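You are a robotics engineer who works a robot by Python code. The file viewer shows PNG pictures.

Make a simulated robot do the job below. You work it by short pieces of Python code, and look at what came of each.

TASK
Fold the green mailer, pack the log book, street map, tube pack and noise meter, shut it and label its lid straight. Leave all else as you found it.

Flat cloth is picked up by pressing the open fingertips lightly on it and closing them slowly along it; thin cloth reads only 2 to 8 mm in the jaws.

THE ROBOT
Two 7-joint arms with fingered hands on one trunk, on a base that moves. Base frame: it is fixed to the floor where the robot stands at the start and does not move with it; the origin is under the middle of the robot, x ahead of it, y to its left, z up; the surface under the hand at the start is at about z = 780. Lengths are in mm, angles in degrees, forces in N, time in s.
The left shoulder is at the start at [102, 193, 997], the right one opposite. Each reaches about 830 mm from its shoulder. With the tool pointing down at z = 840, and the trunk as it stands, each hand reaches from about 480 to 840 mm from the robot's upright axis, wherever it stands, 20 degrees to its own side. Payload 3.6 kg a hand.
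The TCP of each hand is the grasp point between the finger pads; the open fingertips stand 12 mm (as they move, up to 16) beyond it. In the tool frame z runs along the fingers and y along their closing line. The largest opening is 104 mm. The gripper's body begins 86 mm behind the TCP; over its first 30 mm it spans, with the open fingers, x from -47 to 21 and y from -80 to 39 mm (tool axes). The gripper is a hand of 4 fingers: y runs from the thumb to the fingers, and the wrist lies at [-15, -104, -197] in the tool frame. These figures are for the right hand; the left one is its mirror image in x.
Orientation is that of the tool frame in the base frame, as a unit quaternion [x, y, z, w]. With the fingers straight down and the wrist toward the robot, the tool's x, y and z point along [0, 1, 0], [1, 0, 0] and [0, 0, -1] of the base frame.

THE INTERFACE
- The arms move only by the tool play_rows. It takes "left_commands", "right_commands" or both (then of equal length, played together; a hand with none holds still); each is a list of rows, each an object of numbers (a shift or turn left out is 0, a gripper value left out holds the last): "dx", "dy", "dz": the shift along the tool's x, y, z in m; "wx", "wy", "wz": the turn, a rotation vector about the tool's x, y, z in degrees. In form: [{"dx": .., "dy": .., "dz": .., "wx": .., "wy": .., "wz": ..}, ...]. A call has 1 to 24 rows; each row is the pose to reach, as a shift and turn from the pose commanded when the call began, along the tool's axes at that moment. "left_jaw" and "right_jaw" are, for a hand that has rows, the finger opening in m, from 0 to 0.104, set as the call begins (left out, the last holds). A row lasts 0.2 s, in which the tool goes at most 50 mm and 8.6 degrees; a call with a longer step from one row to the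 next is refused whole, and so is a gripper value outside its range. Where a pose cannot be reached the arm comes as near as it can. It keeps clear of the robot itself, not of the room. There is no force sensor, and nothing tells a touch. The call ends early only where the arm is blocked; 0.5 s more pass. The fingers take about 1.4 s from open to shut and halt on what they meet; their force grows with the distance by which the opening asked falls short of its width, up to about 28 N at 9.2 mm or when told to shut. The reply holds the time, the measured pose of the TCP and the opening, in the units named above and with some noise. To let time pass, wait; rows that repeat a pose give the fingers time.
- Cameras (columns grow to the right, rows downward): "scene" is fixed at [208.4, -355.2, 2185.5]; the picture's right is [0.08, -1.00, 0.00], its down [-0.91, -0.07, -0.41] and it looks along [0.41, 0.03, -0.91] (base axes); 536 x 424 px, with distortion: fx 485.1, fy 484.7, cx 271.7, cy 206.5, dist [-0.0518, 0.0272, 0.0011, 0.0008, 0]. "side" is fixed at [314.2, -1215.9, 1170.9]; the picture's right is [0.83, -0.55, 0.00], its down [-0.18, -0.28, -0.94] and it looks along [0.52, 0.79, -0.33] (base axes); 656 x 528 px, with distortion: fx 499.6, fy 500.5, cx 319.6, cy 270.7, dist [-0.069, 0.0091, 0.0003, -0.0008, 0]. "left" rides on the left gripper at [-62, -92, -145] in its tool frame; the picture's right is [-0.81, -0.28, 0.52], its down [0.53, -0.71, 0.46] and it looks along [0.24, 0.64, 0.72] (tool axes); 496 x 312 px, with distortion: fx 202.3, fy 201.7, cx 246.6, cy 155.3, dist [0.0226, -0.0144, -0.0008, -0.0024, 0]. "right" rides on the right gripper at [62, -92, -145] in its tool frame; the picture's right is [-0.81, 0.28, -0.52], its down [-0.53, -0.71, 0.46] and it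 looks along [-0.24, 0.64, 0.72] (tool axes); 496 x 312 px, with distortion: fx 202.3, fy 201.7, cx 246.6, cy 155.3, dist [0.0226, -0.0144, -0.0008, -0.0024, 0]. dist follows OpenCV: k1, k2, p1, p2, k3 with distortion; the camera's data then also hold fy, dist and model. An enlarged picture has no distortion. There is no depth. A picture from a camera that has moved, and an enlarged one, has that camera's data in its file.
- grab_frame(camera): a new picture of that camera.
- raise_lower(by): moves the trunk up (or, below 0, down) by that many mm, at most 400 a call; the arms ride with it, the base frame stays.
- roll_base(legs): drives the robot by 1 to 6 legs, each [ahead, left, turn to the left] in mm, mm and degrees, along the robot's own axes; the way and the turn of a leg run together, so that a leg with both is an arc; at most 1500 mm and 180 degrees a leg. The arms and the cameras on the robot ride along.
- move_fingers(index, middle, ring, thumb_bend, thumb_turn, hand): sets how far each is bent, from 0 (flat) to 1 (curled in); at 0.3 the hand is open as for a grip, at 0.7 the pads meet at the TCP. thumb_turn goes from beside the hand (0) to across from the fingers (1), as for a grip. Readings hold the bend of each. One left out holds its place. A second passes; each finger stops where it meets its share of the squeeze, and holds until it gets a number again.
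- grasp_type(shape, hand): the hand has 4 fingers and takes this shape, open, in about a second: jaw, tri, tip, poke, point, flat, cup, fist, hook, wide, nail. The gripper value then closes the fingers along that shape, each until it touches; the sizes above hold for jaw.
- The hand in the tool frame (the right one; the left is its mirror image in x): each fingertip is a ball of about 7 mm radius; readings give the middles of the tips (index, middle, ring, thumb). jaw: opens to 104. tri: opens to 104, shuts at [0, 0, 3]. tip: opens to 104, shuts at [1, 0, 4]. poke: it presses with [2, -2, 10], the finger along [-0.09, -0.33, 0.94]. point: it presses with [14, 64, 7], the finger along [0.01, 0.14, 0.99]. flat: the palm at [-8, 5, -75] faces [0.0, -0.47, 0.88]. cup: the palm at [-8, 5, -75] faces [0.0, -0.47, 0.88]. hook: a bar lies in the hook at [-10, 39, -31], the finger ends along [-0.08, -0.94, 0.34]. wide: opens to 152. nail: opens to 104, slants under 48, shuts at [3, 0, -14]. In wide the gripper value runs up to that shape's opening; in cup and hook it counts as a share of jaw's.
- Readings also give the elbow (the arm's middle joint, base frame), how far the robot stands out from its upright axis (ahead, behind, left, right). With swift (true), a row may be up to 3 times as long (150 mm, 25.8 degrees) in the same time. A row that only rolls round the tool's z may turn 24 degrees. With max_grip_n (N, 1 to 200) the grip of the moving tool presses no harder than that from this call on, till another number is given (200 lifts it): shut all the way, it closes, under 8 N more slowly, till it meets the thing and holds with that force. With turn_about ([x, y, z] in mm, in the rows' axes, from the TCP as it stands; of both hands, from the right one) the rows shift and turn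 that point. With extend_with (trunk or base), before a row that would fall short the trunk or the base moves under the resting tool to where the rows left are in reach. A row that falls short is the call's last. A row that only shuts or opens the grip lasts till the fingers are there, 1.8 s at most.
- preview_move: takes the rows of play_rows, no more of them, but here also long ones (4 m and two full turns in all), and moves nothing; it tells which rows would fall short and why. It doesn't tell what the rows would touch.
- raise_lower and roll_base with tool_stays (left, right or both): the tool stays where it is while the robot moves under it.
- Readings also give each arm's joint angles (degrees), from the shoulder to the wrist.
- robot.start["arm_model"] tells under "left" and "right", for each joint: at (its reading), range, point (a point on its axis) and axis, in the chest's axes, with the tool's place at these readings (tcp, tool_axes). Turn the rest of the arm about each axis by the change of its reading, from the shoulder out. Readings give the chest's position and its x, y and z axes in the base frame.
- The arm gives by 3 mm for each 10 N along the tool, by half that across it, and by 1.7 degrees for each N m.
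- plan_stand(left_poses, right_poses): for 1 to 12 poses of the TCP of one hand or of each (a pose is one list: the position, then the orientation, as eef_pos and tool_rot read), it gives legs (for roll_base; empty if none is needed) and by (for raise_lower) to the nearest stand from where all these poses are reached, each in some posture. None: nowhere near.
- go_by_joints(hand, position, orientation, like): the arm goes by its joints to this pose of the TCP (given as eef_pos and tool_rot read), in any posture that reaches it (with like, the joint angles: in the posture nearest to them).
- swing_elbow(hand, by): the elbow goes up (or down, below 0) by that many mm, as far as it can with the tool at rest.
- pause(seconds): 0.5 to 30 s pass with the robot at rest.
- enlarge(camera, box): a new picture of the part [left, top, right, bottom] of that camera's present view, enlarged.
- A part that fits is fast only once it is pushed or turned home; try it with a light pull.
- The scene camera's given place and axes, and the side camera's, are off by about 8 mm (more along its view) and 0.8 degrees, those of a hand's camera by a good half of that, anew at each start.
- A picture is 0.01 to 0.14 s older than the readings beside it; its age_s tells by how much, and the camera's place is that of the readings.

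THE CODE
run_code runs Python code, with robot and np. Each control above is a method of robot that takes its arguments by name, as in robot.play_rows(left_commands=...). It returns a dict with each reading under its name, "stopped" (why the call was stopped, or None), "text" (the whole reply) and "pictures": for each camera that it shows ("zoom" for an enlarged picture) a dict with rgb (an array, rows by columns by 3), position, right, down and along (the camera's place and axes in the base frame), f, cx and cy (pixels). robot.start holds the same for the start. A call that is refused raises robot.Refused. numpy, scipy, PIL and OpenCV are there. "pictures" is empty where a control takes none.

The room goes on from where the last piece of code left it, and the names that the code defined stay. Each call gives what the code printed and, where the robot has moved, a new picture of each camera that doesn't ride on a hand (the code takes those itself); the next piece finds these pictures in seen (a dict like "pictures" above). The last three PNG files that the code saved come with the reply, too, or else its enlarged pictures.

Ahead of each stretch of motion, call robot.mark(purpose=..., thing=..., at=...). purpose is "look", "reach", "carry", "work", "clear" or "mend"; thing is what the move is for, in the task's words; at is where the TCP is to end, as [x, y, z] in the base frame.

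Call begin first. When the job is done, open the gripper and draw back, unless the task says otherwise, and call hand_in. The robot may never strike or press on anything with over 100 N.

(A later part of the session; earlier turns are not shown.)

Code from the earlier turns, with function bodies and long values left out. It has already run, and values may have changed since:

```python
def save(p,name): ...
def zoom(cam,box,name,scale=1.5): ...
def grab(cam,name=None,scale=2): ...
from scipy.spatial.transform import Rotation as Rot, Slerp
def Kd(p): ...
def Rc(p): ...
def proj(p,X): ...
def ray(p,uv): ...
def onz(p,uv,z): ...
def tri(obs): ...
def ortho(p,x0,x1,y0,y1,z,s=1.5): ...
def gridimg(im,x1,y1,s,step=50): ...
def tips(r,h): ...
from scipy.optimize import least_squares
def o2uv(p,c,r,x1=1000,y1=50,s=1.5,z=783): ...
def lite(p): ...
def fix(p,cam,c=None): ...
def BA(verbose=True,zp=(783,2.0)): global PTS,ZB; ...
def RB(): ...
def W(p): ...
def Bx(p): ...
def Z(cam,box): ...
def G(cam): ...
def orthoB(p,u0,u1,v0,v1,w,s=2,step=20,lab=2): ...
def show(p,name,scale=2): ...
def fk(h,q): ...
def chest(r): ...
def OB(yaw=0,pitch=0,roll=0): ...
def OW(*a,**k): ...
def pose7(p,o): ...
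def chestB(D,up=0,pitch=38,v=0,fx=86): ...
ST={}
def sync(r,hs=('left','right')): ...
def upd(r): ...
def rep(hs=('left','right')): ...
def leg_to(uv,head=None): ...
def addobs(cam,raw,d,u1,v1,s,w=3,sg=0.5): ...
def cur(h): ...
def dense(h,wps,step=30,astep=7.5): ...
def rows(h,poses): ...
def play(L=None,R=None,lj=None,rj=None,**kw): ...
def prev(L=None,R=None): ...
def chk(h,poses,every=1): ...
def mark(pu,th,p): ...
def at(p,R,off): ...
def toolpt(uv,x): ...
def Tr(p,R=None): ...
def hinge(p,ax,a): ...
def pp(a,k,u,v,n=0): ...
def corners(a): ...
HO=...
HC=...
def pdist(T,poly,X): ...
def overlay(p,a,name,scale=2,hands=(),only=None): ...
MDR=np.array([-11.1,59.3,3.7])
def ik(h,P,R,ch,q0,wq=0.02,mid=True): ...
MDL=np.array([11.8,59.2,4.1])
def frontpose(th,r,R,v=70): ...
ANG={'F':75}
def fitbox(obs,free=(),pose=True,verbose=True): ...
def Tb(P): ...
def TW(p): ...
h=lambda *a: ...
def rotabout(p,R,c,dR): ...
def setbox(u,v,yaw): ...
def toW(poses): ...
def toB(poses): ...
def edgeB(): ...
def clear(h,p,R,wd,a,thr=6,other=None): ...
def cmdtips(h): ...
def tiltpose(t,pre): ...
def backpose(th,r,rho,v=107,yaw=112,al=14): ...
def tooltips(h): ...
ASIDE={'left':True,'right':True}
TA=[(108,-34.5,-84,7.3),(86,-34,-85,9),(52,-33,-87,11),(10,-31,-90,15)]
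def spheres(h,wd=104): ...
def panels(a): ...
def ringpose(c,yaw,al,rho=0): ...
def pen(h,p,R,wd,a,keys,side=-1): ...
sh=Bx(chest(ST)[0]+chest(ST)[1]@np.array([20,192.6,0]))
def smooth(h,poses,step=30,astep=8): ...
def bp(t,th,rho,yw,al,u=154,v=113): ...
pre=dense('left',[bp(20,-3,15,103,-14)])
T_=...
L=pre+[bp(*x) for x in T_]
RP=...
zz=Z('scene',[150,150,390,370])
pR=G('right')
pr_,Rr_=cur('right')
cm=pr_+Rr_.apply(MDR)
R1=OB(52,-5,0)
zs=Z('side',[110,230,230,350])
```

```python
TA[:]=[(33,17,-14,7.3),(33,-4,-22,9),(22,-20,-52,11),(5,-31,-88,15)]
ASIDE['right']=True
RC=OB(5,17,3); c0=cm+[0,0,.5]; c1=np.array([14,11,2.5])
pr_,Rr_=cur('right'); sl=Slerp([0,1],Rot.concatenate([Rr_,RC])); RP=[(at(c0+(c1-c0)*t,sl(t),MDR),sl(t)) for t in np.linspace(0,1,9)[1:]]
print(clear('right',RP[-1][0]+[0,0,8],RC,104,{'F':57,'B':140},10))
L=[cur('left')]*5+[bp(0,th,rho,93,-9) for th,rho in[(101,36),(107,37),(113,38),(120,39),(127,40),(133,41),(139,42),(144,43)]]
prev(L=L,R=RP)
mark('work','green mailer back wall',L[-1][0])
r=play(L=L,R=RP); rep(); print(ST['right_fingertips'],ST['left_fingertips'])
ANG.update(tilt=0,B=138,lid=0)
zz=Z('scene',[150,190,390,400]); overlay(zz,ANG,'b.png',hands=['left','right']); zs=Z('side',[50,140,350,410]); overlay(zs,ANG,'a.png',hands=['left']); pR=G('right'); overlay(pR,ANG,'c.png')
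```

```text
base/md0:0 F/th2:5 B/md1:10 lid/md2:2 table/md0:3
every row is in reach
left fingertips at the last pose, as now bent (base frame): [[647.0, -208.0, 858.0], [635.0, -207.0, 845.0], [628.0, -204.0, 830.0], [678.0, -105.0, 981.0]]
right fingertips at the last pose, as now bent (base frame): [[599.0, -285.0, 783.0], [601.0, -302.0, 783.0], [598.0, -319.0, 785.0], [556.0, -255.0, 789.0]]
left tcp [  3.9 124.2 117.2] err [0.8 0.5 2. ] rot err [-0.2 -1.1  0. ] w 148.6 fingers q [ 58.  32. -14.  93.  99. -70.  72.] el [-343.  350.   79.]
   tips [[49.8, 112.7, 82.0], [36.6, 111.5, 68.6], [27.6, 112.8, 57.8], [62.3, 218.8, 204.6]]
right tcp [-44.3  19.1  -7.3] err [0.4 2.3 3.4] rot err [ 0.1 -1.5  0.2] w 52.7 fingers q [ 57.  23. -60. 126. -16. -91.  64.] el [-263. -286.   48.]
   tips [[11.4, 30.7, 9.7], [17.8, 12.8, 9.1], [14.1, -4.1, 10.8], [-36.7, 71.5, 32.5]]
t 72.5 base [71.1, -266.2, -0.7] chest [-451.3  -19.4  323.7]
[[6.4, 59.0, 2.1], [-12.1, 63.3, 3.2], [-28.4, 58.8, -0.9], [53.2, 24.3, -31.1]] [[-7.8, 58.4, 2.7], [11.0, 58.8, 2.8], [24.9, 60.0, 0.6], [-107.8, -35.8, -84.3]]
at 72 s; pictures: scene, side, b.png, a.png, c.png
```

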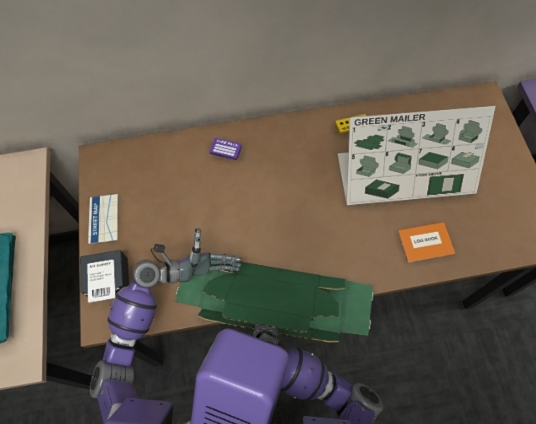

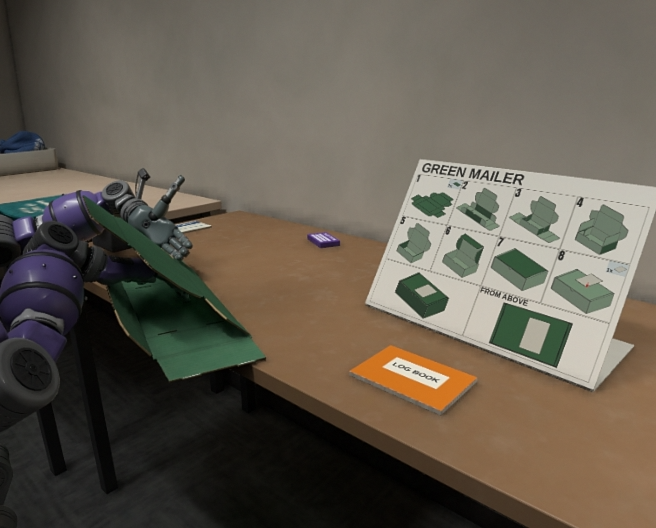

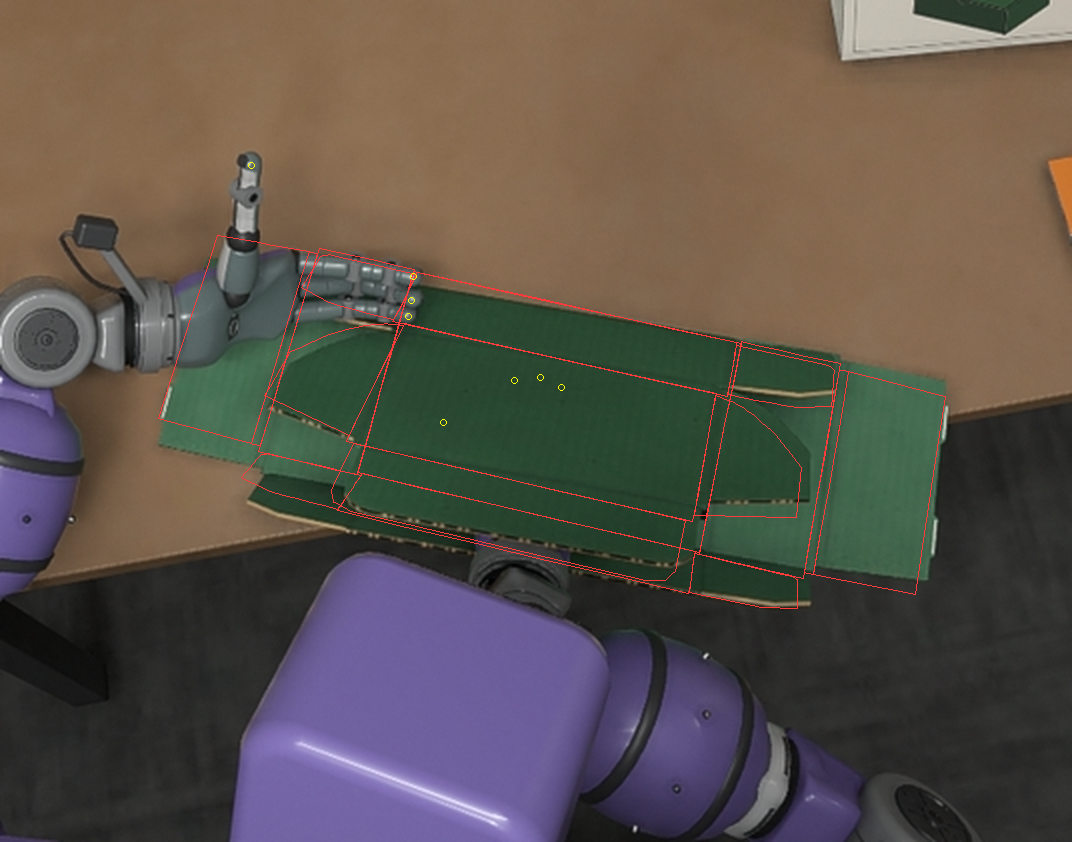

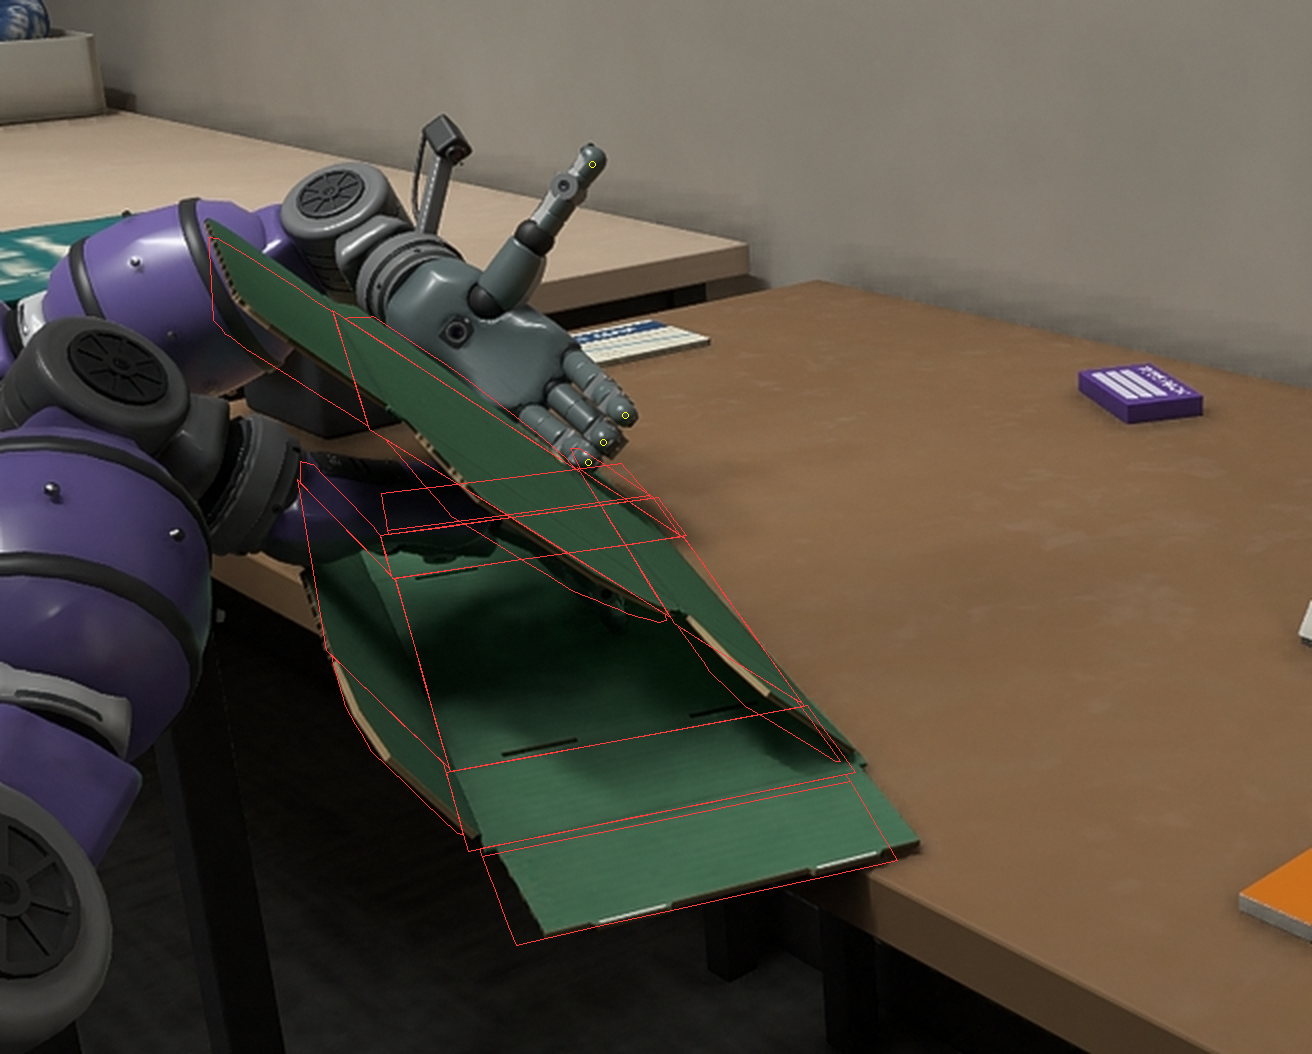

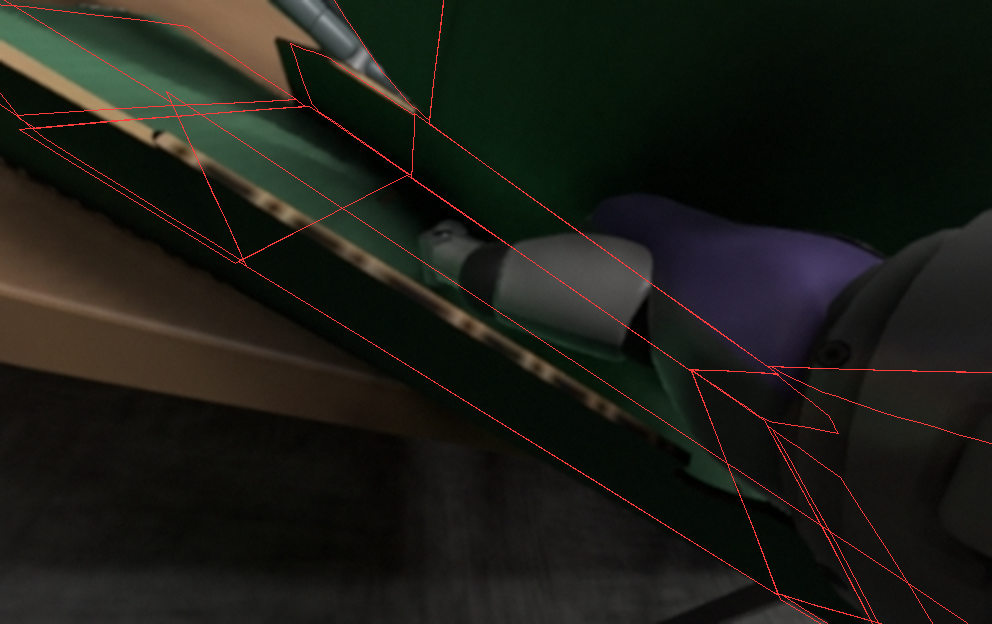

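```python
fitbox([(zs,h(540,747),'base',-42,-119.3),(zs,h(918,841),'iR',73.3,-280.6),(zs,h(545,931),'iR',-73.3,-280.6),(zz,h(945,381),'iR',73.3,-280.6),(zz,h(928,578),'iR',-73.3,-280.6),(zz,h(159,445),'iL',-73.3,280.6),(zz,h(808,500),'dR',279,-180,0),(zz,h(272,407),'dL',279,180,0),(zs,h(686,617),'B',154.5,-123.3,0),(zz,h(733,389),'B',154.5,-123.3,0),(zz,h(810,603),'eFR',-137,-197.4,0),(zz,h(249,501),'eFL',-137,197.4,0)],['B','lid','F'])
BMAX=ANG['B']
L=smooth('left',[bp(0,th,rho,93,-9) for th,rho in[(132,42),(118,40),(104,38),(90,36),(78,35),(66,35)]])
pr_,Rr_=cur('right')
mark('clear','green mailer back wall',L[-1][0])
r=play(L=L,R=[(pr_+[0,0,-1],Rr_)]); rep(); print(ST['left_fingertips'])
ANG.update(B=80)
zz=Z('scene',[150,150,390,370]); overlay(zz,ANG,'b.png',hands=['left','right']); zs=Z('side',[90,120,390,390]); overlay(zs,ANG,'a.png',hands=['left'])
```

```text
box in table frame [-42.9 -38.5   0. ] yaw -20.29 {'F': 56.3, 'tilt': 0.0, 'B': 135.1, 'lid': 1.0, 'oL': 0.0, 'eBL': 0.0, 'rx': 0.0, 'ry': 0.0, 'dz': 0.0} res mm [ 1.   0.9  1.8  3.1  1.9  4.5  0.1  0.2 -1.1  1.8 -0.2 -0.3  0.4  0.3 -2.1 -0.4 -0.1 -0.2 -1.9 -0.3  0.5 -0.5 -1.3  0.4]
left tcp [104.2 123.1 130.9] err [-1.9 -0.6  0.3] rot err [-0.  -0.1 -0.3] w 148.7 fingers q [ 76.  26. -22.  70.  97. -74.  76.] el [-243.  340.  119.]
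   tips [[143.9, 111.5, 88.9], [128.8, 110.4, 77.8], [116.8, 112.3, 67.9], [176.1, 217.1, 208.3]]
right tcp [-40.8  23.8  -7.3] err [-1.3  2.5  4.4] rot err [ 0.  -1.5  0.2] w 53.4 fingers q [ 57.  23. -60. 126. -16. -91.  64.] el [-273. -270.   48.]
   tips [[15.4, 32.4, 9.7], [20.8, 14.2, 9.1], [16.1, -2.5, 10.8], [-30.5, 77.0, 31.2]]
t 74.2 base [71.1, -266.2, -0.7] chest [-447.8    7.2  323.6]
[[-7.8, 58.4, 2.7], [11.0, 58.8, 2.8], [26.4, 59.6, 0.0], [-107.8, -35.8, -84.3]]
at 74 s; pictures: scene, side, b.png, a.png
```

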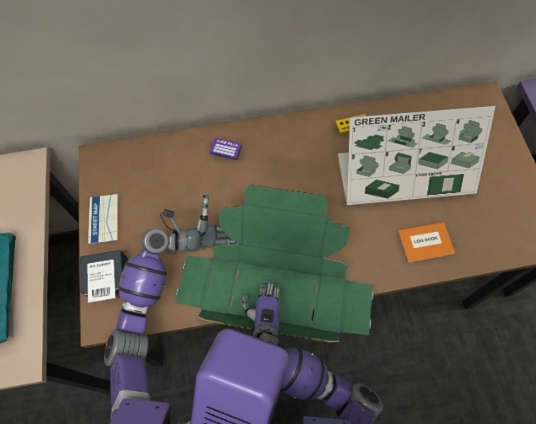

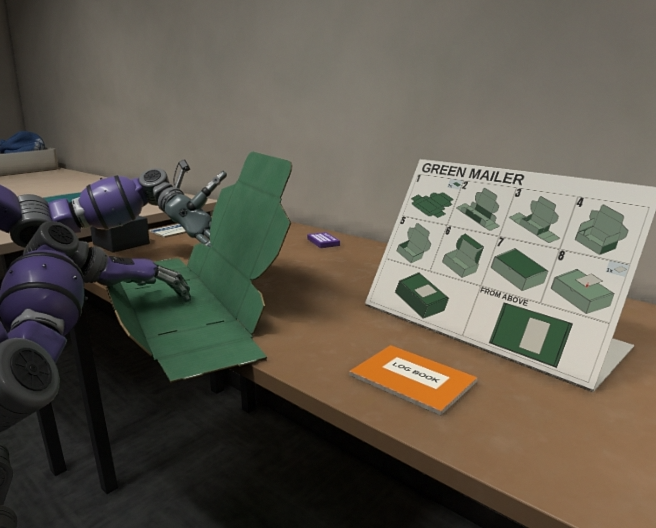

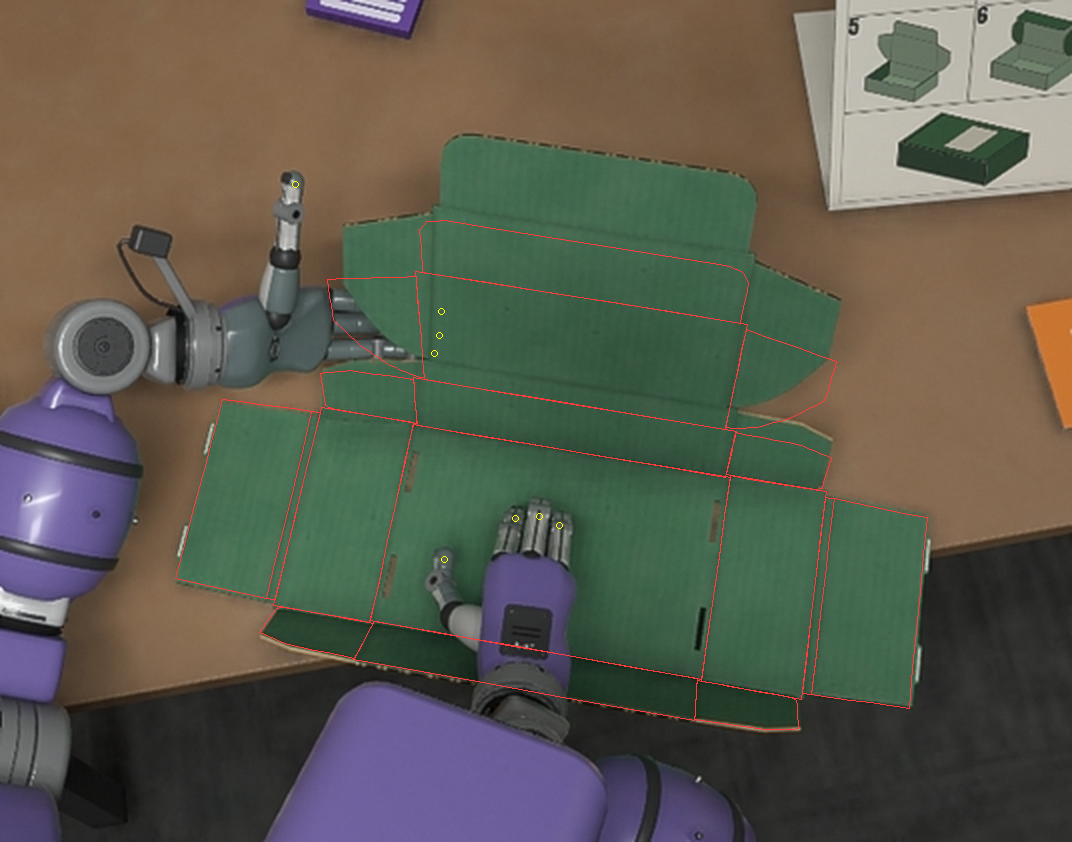

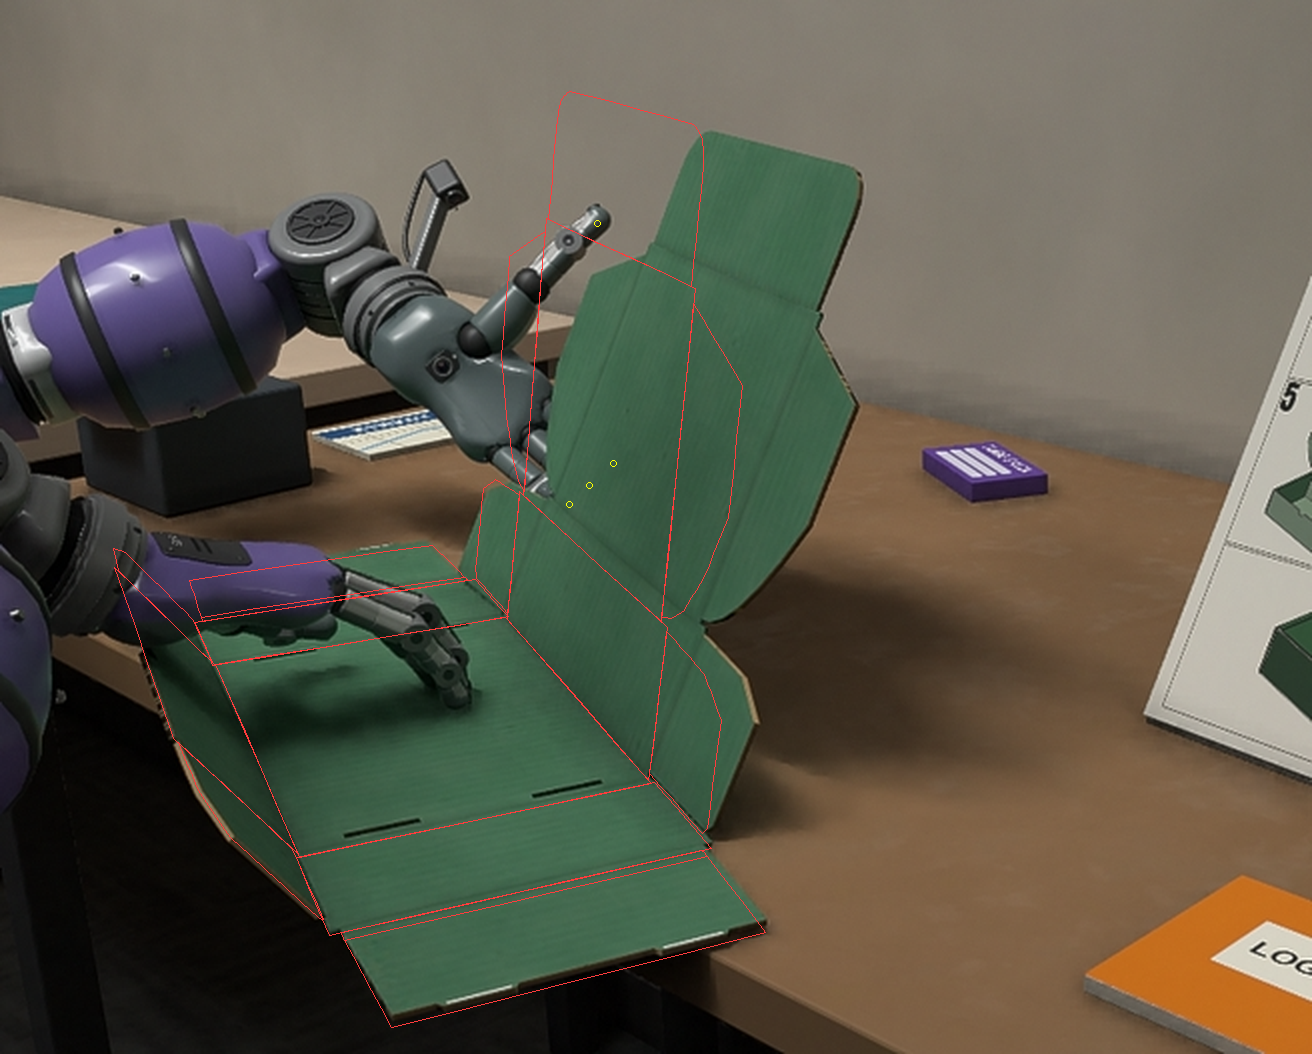

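```python
ANG.update(B=66,eBL=5)
fitbox([(zs,h(382,828),'base',-42,-119.3),(zs,h(566,789),'base',42,-119.3),(zs,h(765,921),'iR',73.3,-280.6),(zz,h(927,518),'iR',73.3,-280.6),(zz,h(910,707),'iR',-73.3,-280.6),(zz,h(177,579),'iL',-73.3,280.6),(zz,h(412,471),'base',42,119.3),(zz,h(389,576),'base',-42,119.3),(zz,h(716,521),'base',42,-119.3),
 (zz,h(840,299),'dR',279,-180,0),(zz,h(344,225),'dL',279,180,0),(zs,h(857,405),'dR',279,-180,0),(zs,h(592,273),'dL',279,180),(zs,h(706,623),'B',154.5,-123.3,0),(zs,h(757,722),'eBR',137,-197.4,0),(zz,h(832,440),'eBR',137,-197.4,0),(zz,h(325,370),'eBL',137,197.4,0),(zs,h(484,486),'eBL',137,197.4,0)],['B','lid','eBL','eBR'])
T=panels(ANG)['B'][0]; print([(np.linalg.inv(T)@np.r_[x,1])[:3] for x in Bx(tips(ST,'left'))])
zq=Z('side',[175,205,235,265]); overlay(zq,ANG,'a.png',hands=['left'],only=['B','eBL'])
zq=Z('scene',[205,220,265,268]); overlay(zq,ANG,'b.png',hands=['left'],only=['B','eBL'])
```

```text
box in table frame [-43.1 -38.2   0. ] yaw -20.05 {'F': 56.3, 'tilt': 0.0, 'B': 65.7, 'lid': -0.8, 'oL': 0.0, 'eBL': 9.6, 'rx': 0.0, 'ry': 0.0, 'dz': 0.0, 'eBR': -1.7} res mm [ 0.9  0.5  1.6  0.6  0.9  3.  -0.1 -1.4 -0.1 -0.2 -1.8  0.7 -0.2 -0.3  0.5 -0.6 -1.4 -0.1  0.4  2.   0.3 -0.2 -0.6  1.2  0.9  1.3 -0.5  4.1 -0.2  0.7  0.2
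 -0.  -3.   1.1  0.9  0.9]
[array([185.5, 110.8, -24. ]), array([169.1, 109.7, -14.8]), array([155.2, 111.7,  -8. ]), array([307.7, 216.3,  -4.8])]
at 74 s; pictures: a.png, b.png
```

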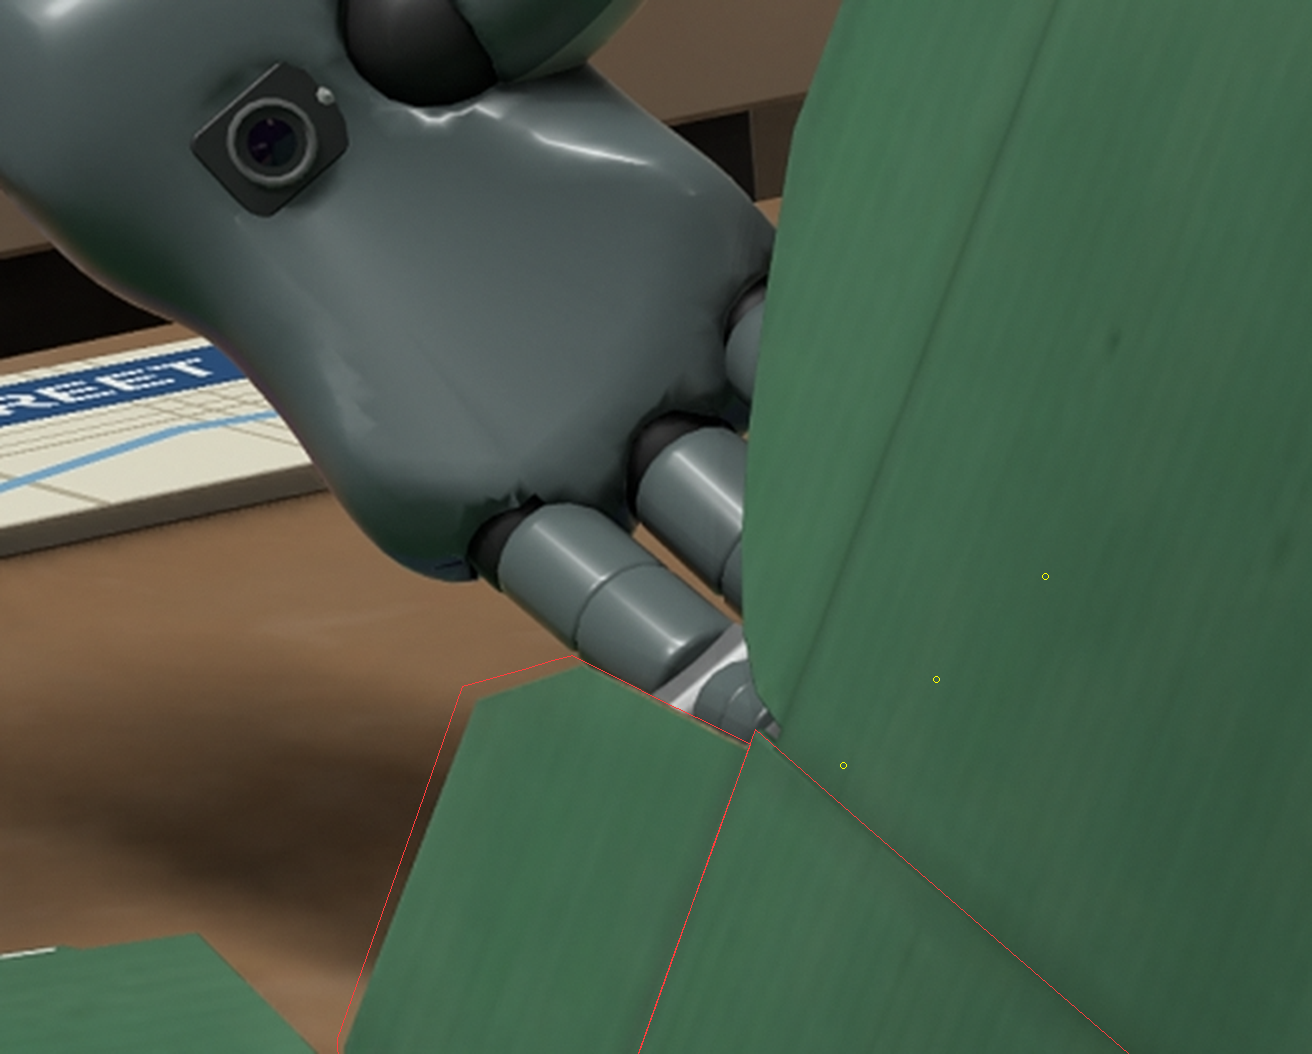

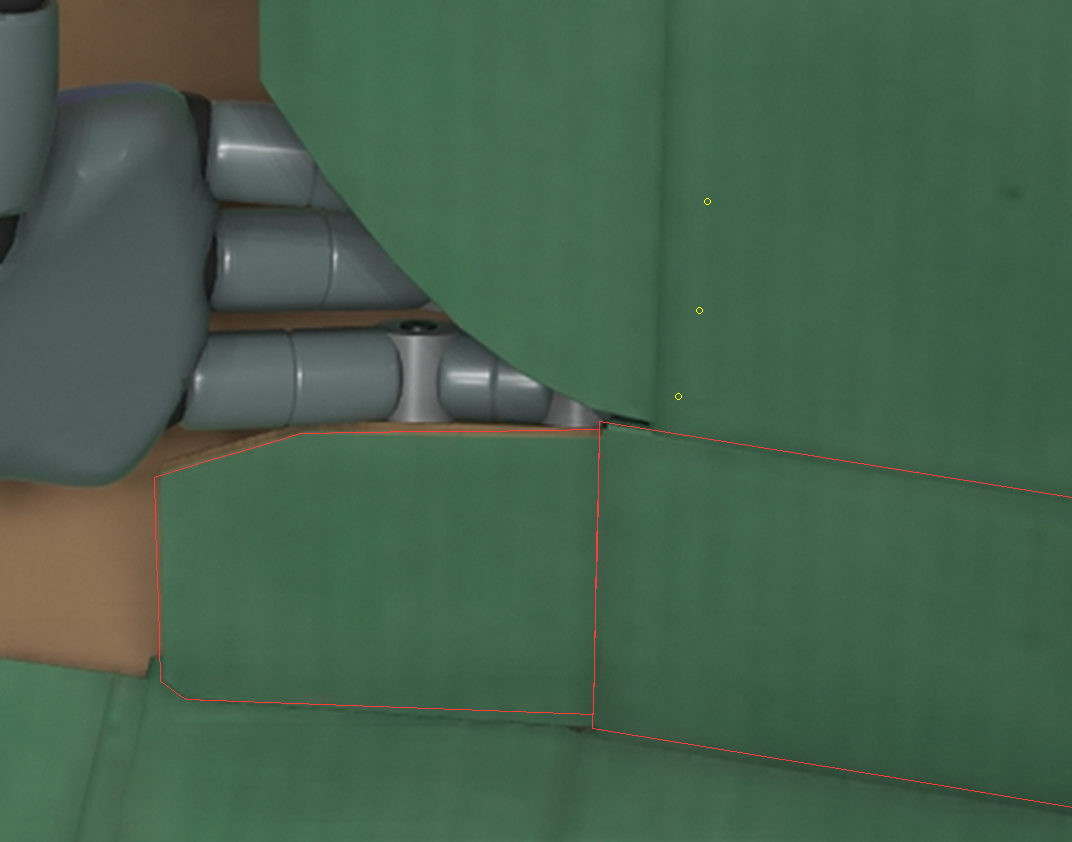

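```python
L=[bp(0,60,35,93,-9),bp(0,55,35,93,-9)]
mark('clear','green mailer back wall',L[-1][0])
r=play(L=L); rep(['left'])
zz=Z('scene',[150,150,390,370]); overlay(zz,ANG,'b.png',hands=['left','right']); zs=Z('side',[90,120,390,390]); overlay(zs,ANG,'a.png',hands=['left'])
```

```text
left tcp [115.9 123.  121.1] err [-1.8 -0.7 -0.9] rot err [ 0.   0.1 -0.2] w 148.7 fingers q [ 78.  24. -22.  65.  97. -74.  73.] el [-229.  339.  125.]
   tips [[155.6, 111.5, 79.0], [140.4, 110.4, 67.9], [128.4, 112.3, 58.0], [188.0, 217.1, 198.3]]
t 75.0 base [71.1, -266.2, -0.7] chest [-447.6    8.8  323.6]
at 75 s; pictures: scene, side, b.png, a.png
```

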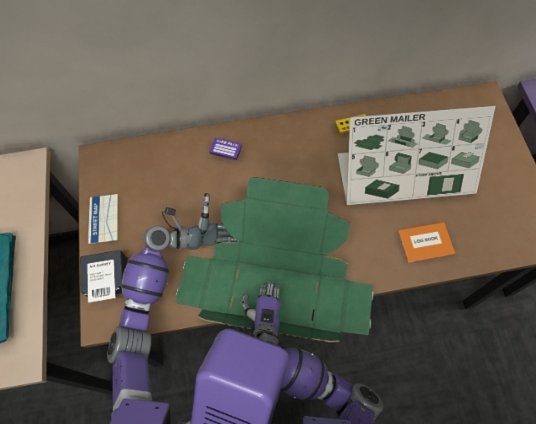

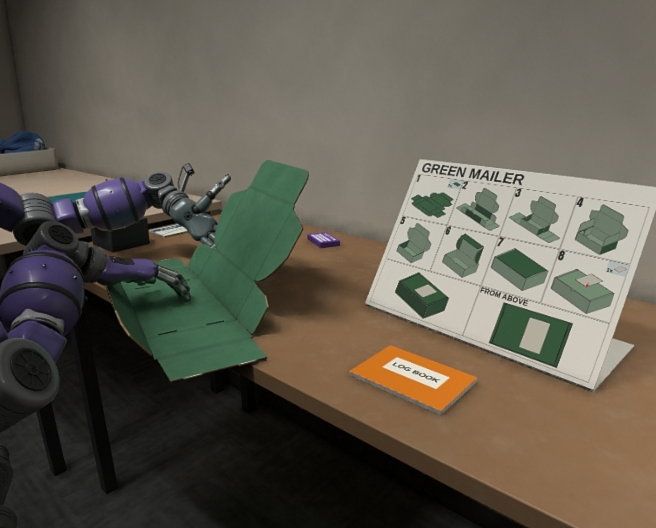

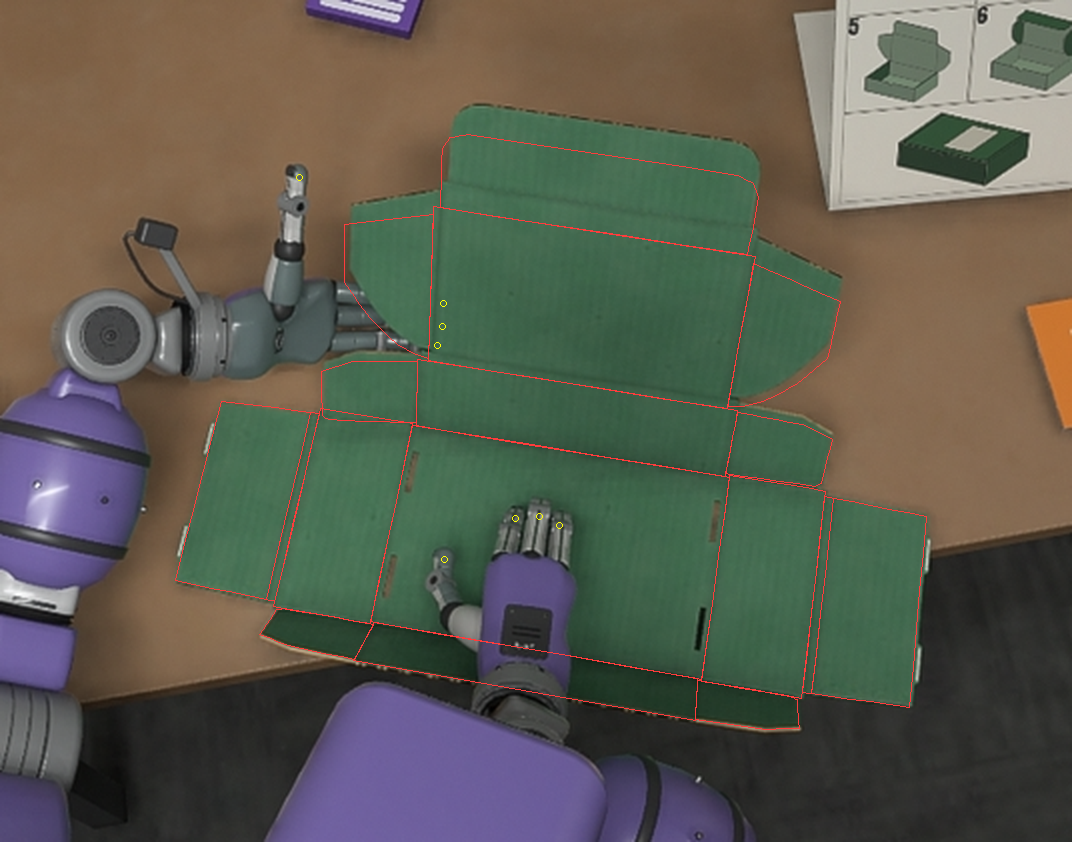

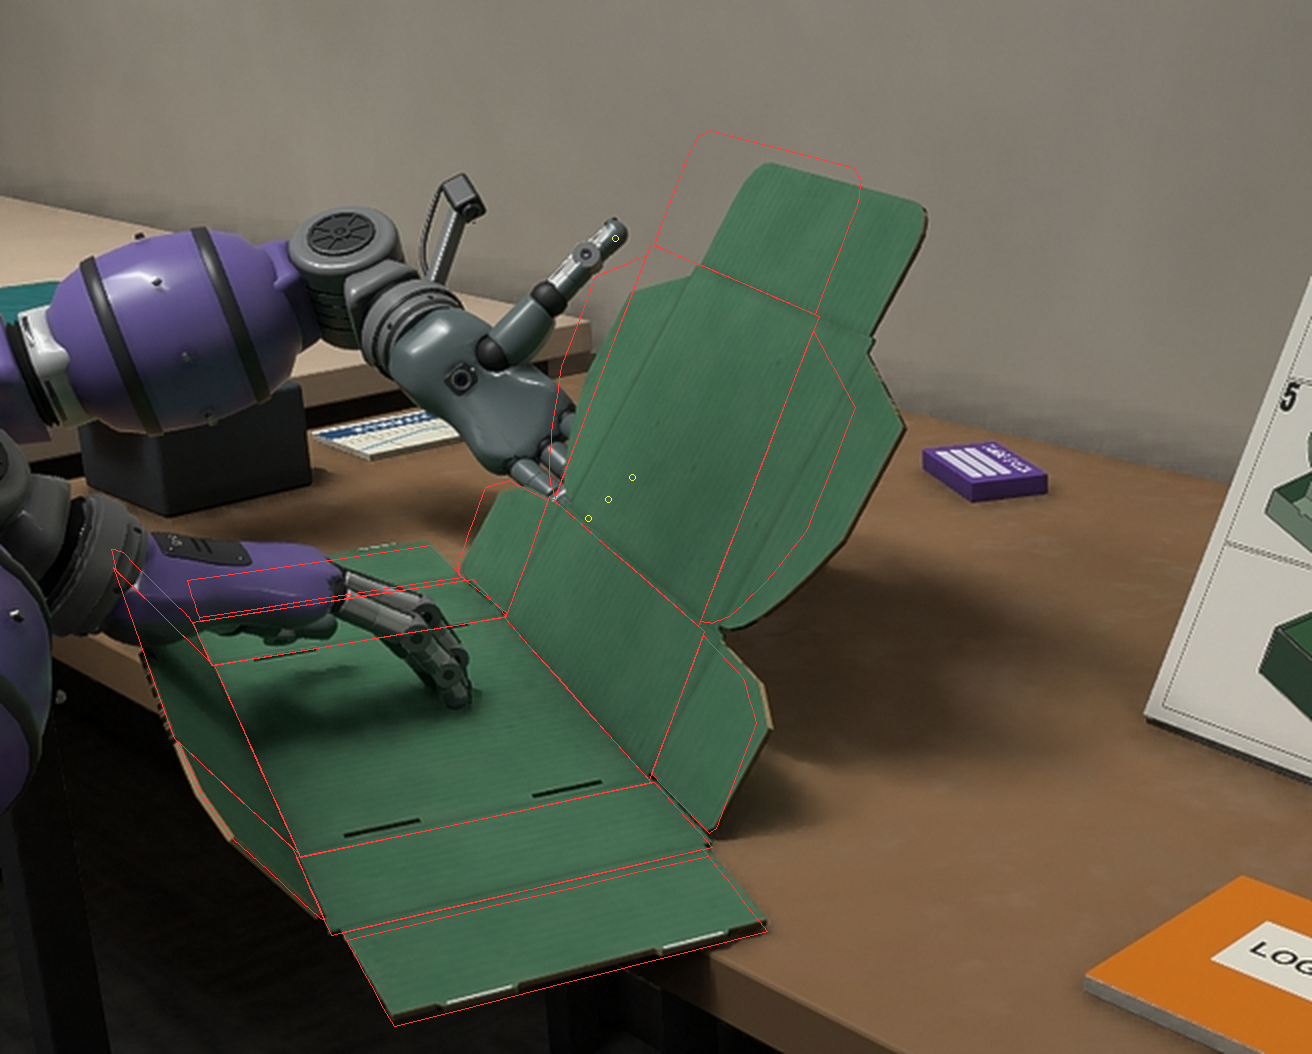

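```python
fitbox([(zz,h(842,277),'dR',279,-180,0),(zz,h(352,205),'dL',279,180,0),(zs,h(905,427),'dR',279,-180,0),(zs,h(633,293),'dL',279,180),(zs,h(722,629),'B',154.5,-123.3,0),(zs,h(772,727),'eBR',137,-197.4,0),(zs,h(873,340),'lid',309,-115,0)],['B','lid'],pose=False)
T=panels(ANG)['B'][0]; print([(np.linalg.inv(T)@np.r_[x,1])[:3] for x in Bx(tips(ST,'left'))]); print(ST['left_fingertips'])
zq=Z('left',[180,90,330,200]); overlay(zq,ANG,'a.png',hands=['left'],only=['B','eBL'])
pR=G('right'); overlay(pR,ANG,'c.png')
```

```text
box in table frame [-43.1 -38.2   0. ] yaw -20.05 {'F': 56.3, 'tilt': 0.0, 'B': 59.2, 'lid': -2.4, 'oL': 0.0, 'eBL': 9.6, 'rx': 0.0, 'ry': 0.0, 'dz': 0.0, 'eBR': -1.7} res mm [-0.4  1.5  0.7 -0.9 -0.5  1.2 -0.3 -0.2 -0.5  3.8 -1.2  0.4 -0.1  0.9]
[array([184.6, 111.5, -26.2]), array([167.3, 110.4, -18.8]), array([152.7, 112.3, -13.6]), array([303.7, 217.1,   7.1])]
[[-7.8, 58.4, 2.7], [11.0, 58.8, 2.8], [26.4, 59.6, 0.0], [-107.8, -35.8, -84.3]]
at 75 s; pictures: a.png, c.png
```

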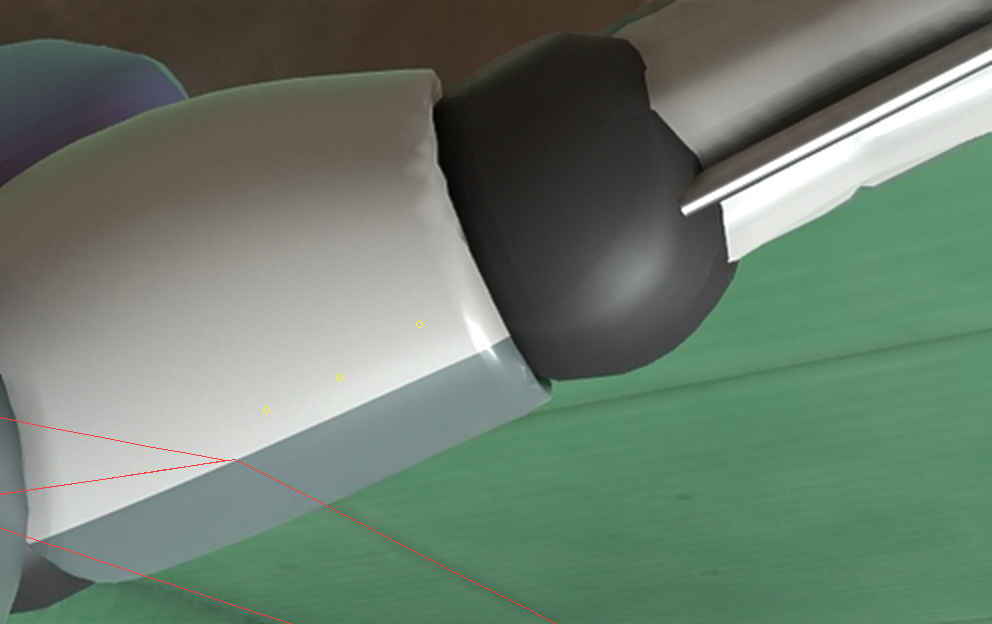

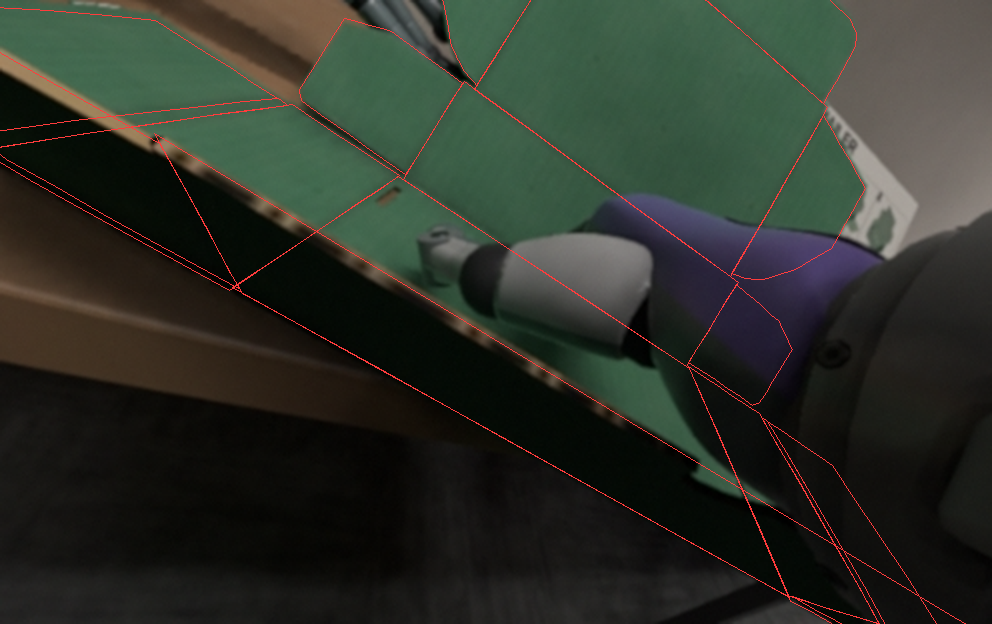

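```python
def polyd(Y,poly):
    A=np.array(poly,float); Bq=np.roll(A,-1,0); E=Bq-A; D=Y[:,None,:2]-A[None]
    t=np.clip((D*E).sum(2)/(E*E).sum(1),0,1); d=np.linalg.norm(D-t[...,None]*E,axis=2).min(1)
    cr=E[None,:,0]*D[...,1]-E[None,:,1]*D[...,0]; ins=(cr>=0).all(1)|(cr<=0).all(1); return np.where(ins,0,d)
def pdist(T,poly,X):
    Y=(X-T[:3,3])@T[:3,:3]; return np.hypot(polyd(Y,poly),Y[:,2])-1.5
TAS={'left':[(108,-35,-84,7.3),(86,-34,-85,9),(52,-33,-87,11),(10,-31,-90,15)],'right':[(53,24,-31,7.3),(52,2,-36,9),(33,-18,-60,11),(5,-31,-88,15)]}
CUSTOM={'left':None,'right':None}
def spheres(h,wd=104):
    f=wd/104; out=[]; nm=[]
    for k in HO:
        J=np.array(HO[k])*f+np.array(HC[k])*(1-f); J[:3,2]+=np.array([4,3,1])*4*f*(1-f)
        if k=='th' and ASIDE[h]: J=np.array(TAS[h],float)
        if CUSTOM[h] and k in CUSTOM[h]: J=np.array(CUSTOM[h][k],float)
        for i in range(3):
            for t in np.linspace(0,1,4,endpoint=False): out.append(J[i]*(1-t)+J[i+1]*t); nm.append(k+str(i))
    for x in(6,-12,-31):
        for t in np.linspace(0,1,7): out.append([x*(1-.3*t)-4*t,18-85*t,-88-55*t,15+10*t]); nm.append('palm')
    out+=[[-15,-71,-153,38],[-15,-104,-197,50],[62,-92,-145,20],[35,-85,-150,14]]; nm+=['flange','wrist','cam','cam']
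    out=np.array(out,float)
    if h=='left': out[:,0]*=-1
    return out,nm
def shoulder(h): c,C=chest(ST); return Bx(c+C@np.array([20,192.6*(1 if h=='left' else -1),0]))
def arm(h,p,R,sh):
    s=1 if h=='left' else -1; wr=p+R.apply([15*s,-104,-197]); d=wr-sh; D=np.linalg.norm(d); e=d/D; Dc=min(D,598)
    a=(315**2-290**2+Dc**2)/(2*Dc); rr=np.sqrt(max(315**2-a*a,0)); hint=np.array([-.15,.72*s,-.68]); n=hint-(hint@e)*e; n/=np.linalg.norm(n)
    el=sh+a*e+rr*n; fa=(wr-el)/np.linalg.norm(wr-el); q6=np.degrees(np.arccos(np.clip(fa@R.apply([0,.601,.799]),-1,1)))
    return wr,el,D,q6,wr-fa*105
OBST={'disp':([0,383,0],[168,512,76])}
def boxd(X,lo,hi):
    Y=Tb(W(X)); return np.linalg.norm(np.maximum(0,np.maximum(np.array(lo)-Y,Y-np.array(hi))),axis=1)
def tabled(X):
    e0,dd,n=edgeB(); return np.where(((X-e0)@n>0),X[:,2],np.hypot((X-e0)@n,np.maximum(0,X[:,2])))
def optpath(h,wps,wd=104,mar=4,wsm=.25,w0=.08,other=None,soft=(),start=None):
    """wps: dicts a (angles), c (target of the contact point), off (its place in the tool), R (first guess), touch (panels it may touch)"""
    sh=shoulder(h); pre=[]
    for w_ in wps:
        s,nm=spheres(h,w_.get('wd',wd)); pre.append((s,panels(w_['a']),np.linalg.norm(s[:,:3]-w_['off'],axis=1)<4))
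    if other: s2,_=spheres(other[0],other[3]); X2=other[1]+other[2].apply(s2[:,:3])
    def one(i,x):
        w_=wps[i]; s,P,isc=pre[i]; R=Rot.from_rotvec(np.radians(x))*w_['R']; p=at(w_['c'],R,w_['off']); X=p+R.apply(s[:,:3]); r=[]
        for k,(T,poly) in P.items():
            d=pdist(T,poly,X)-s[:,3]; tch=k in w_.get('touch',())
            v=np.maximum(0,(0 if tch else mar)-d)*(.3 if k in soft else 1)
            if tch: v[isc]=0
            r.append(np.sqrt((v*v).sum()+1e-9)*.6)
        wr,el,D,q6,ball=arm(h,p,R,sh); Xa=np.r_[X,[ball,el]]; ra=np.r_[s[:,3],72,62]; big=np.where(ra>30,22,mar)
        r.append(np.linalg.norm(np.maximum(0,big-(tabled(Xa)-ra))))
        for lo,hi in OBST.values(): r.append(np.linalg.norm(np.maximum(0,big+10-(boxd(Xa,lo,hi)-ra))))
        if other: r.append(max(0,25-(np.linalg.norm(Xa[:,None]-X2[None],axis=2)-ra[:,None]-s2[None,:,3]).min()))
        r+=[max(0,D-578),max(0,285-D),max(0,q6-106)*2]; return np.r_[r,w0*x],R,p
    def res(x):
        x=x.reshape(-1,3); o=[one(i,x[i]) for i in range(len(wps))]; Rs=([start] if start is not None else [])+[q[1] for q in o]
        return np.concatenate([q[0] for q in o]+[wsm*np.degrees((Rs[i+1]*Rs[i].inv()).as_rotvec()) for i in range(len(Rs)-1)])
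    s=least_squares(res,np.zeros(3*len(wps)),diff_step=None,x_scale=5,max_nfev=25,ftol=1e-3)
    x=s.x.reshape(-1,3); out=[]
    for i,w_ in enumerate(wps):
        r,R,p=one(i,x[i]); out.append((p,R)); wr,el,D,q6,ball=arm(h,p,R,sh)
        print(i,p.round(),'z',R.apply([0,0,1]).round(1),'y',R.apply([0,1,0]).round(1),'wr',wr.round(),'D',int(D),'q6',int(q6),'disp',int(boxd(np.array([ball]),*OBST['disp'])[0]-72),clear(h,p,R,w_.get('wd',wd),w_['a'],3,other))
    return out
ASIDE.update(left=True,right=True); ANG.update(eBR=0,lid=0)
def UP(yaw,al,rho): return Rot.from_rotvec([0,-np.radians(rho),0])*OB(yaw,-90+al)
oth=('right',)+cur('right')+(104,)
wps=[]
for ph,yw in[(10,100),(35,100),(60,104),(85,110),(110,118),(135,126),(150,130)]:
    a=dict(ANG,eBL=ph); wps.append(dict(a=a,c=pp(a,'eBL',79+50,123.3+52,-9.2),off=MDL,R=Rot.from_rotvec([np.radians(18),0,0])*UP(yw,0,50),touch=['eBL']))
import time; t0=time.time(); EB=optpath('left',wps,other=oth,start=cur('left')[1]); print(time.time()-t0)
```

```text
0 [ 75. 177.  97.] z [-0.1 -1.  -0.1] y [ 0.7  0.  -0.7] wr [ 20. 373. 191.] D 510 q6 74 disp 31 eBL/rg0:-3
1 [ 51. 168. 106.] z [ 0.  -1.  -0.1] y [ 0.7  0.1 -0.7] wr [-39. 352. 194.] D 450 q6 63 disp 31 eBL/rg0:-0
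2 [ 33. 152. 113.] z [ 0.1 -1.  -0.1] y [ 0.7  0.2 -0.6] wr [-80. 331. 186.] D 408 q6 53 disp 46 eBL/md0:1
3 [ 22. 132. 117.] z [ 0.2 -1.  -0. ] y [ 0.8  0.2 -0.6] wr [-107.  304.  175.] D 379 q6 45 disp 64 eBL/md0:1
4 [ 21. 109. 117.] z [ 0.3 -1.   0. ] y [ 0.8  0.2 -0.6] wr [-121.  276.  161.] D 365 q6 37 disp 77 eBL/md0:1
5 [ 27.  89. 112.] z [ 0.3 -0.9  0.1] y [ 0.8  0.2 -0.6] wr [-123.  250.  145.] D 366 q6 31 disp 85 eBL/md0:1
6 [ 35.  79. 107.] z [ 0.3 -0.9  0.1] y [ 0.8  0.2 -0.6] wr [-120.  237.  134.] D 373 q6 27 disp 87 eBL/md0:1
18.475990056991577
at 75 s; pictures: none, as the robot has not moved
```

```python
pl_,Rl_=cur('left'); nB=panels(ANG)['eBL'][0][:3,2]
pre=dense('left',[(pl_+[0,50,0],Rl_,26),(EB[0][0]-nB*9+[0,3,3],EB[0][1],20)])
for p,R in pre: print(p,clear('left',p,R,104,ANG,3))
mark('reach','green mailer back left ear',EB[0][0])
r=play(L=pre)
mark('work','green mailer back left ear',EB[-1][0])
r=play(L=smooth('left',EB,16)); rep(['left']); print(ST['left_fingertips'])
ANG['eBL']=145
zz=Z('scene',[150,190,330,350]); overlay(zz,ANG,'b.png',hands=['left']); pR=G('right'); overlay(pR,ANG,'c.png',hands=['left'])
```

```text
[117.8 148.6 122. ] 
[117.8 173.6 122. ] 
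[105.9 176.4 113.2] 
[ 94.1 179.1 104.4] 
[ 82.3 181.8  95.6] 
left tcp [ 34.4  78.2 108.2] err [-0.8 -0.5  1.2] rot err [ 0.  -0.3 -0.3] w 148.6 fingers q [ 44.  26. -18. 115.  55. -42. 104.] el [-374.  340.   40.]
   tips [[84.5, 89.2, 79.1], [74.7, 82.1, 63.3], [65.9, 81.6, 51.2], [37.2, 182.6, 203.6]]
t 79.3 base [71.1, -266.2, -0.7] chest [-447.6    8.7  324. ]
[[-7.8, 58.4, 2.7], [12.0, 59.1, 4.1], [26.4, 59.6, 0.0], [-107.8, -35.8, -84.3]]
at 79 s; pictures: scene, side, b.png, c.png
```

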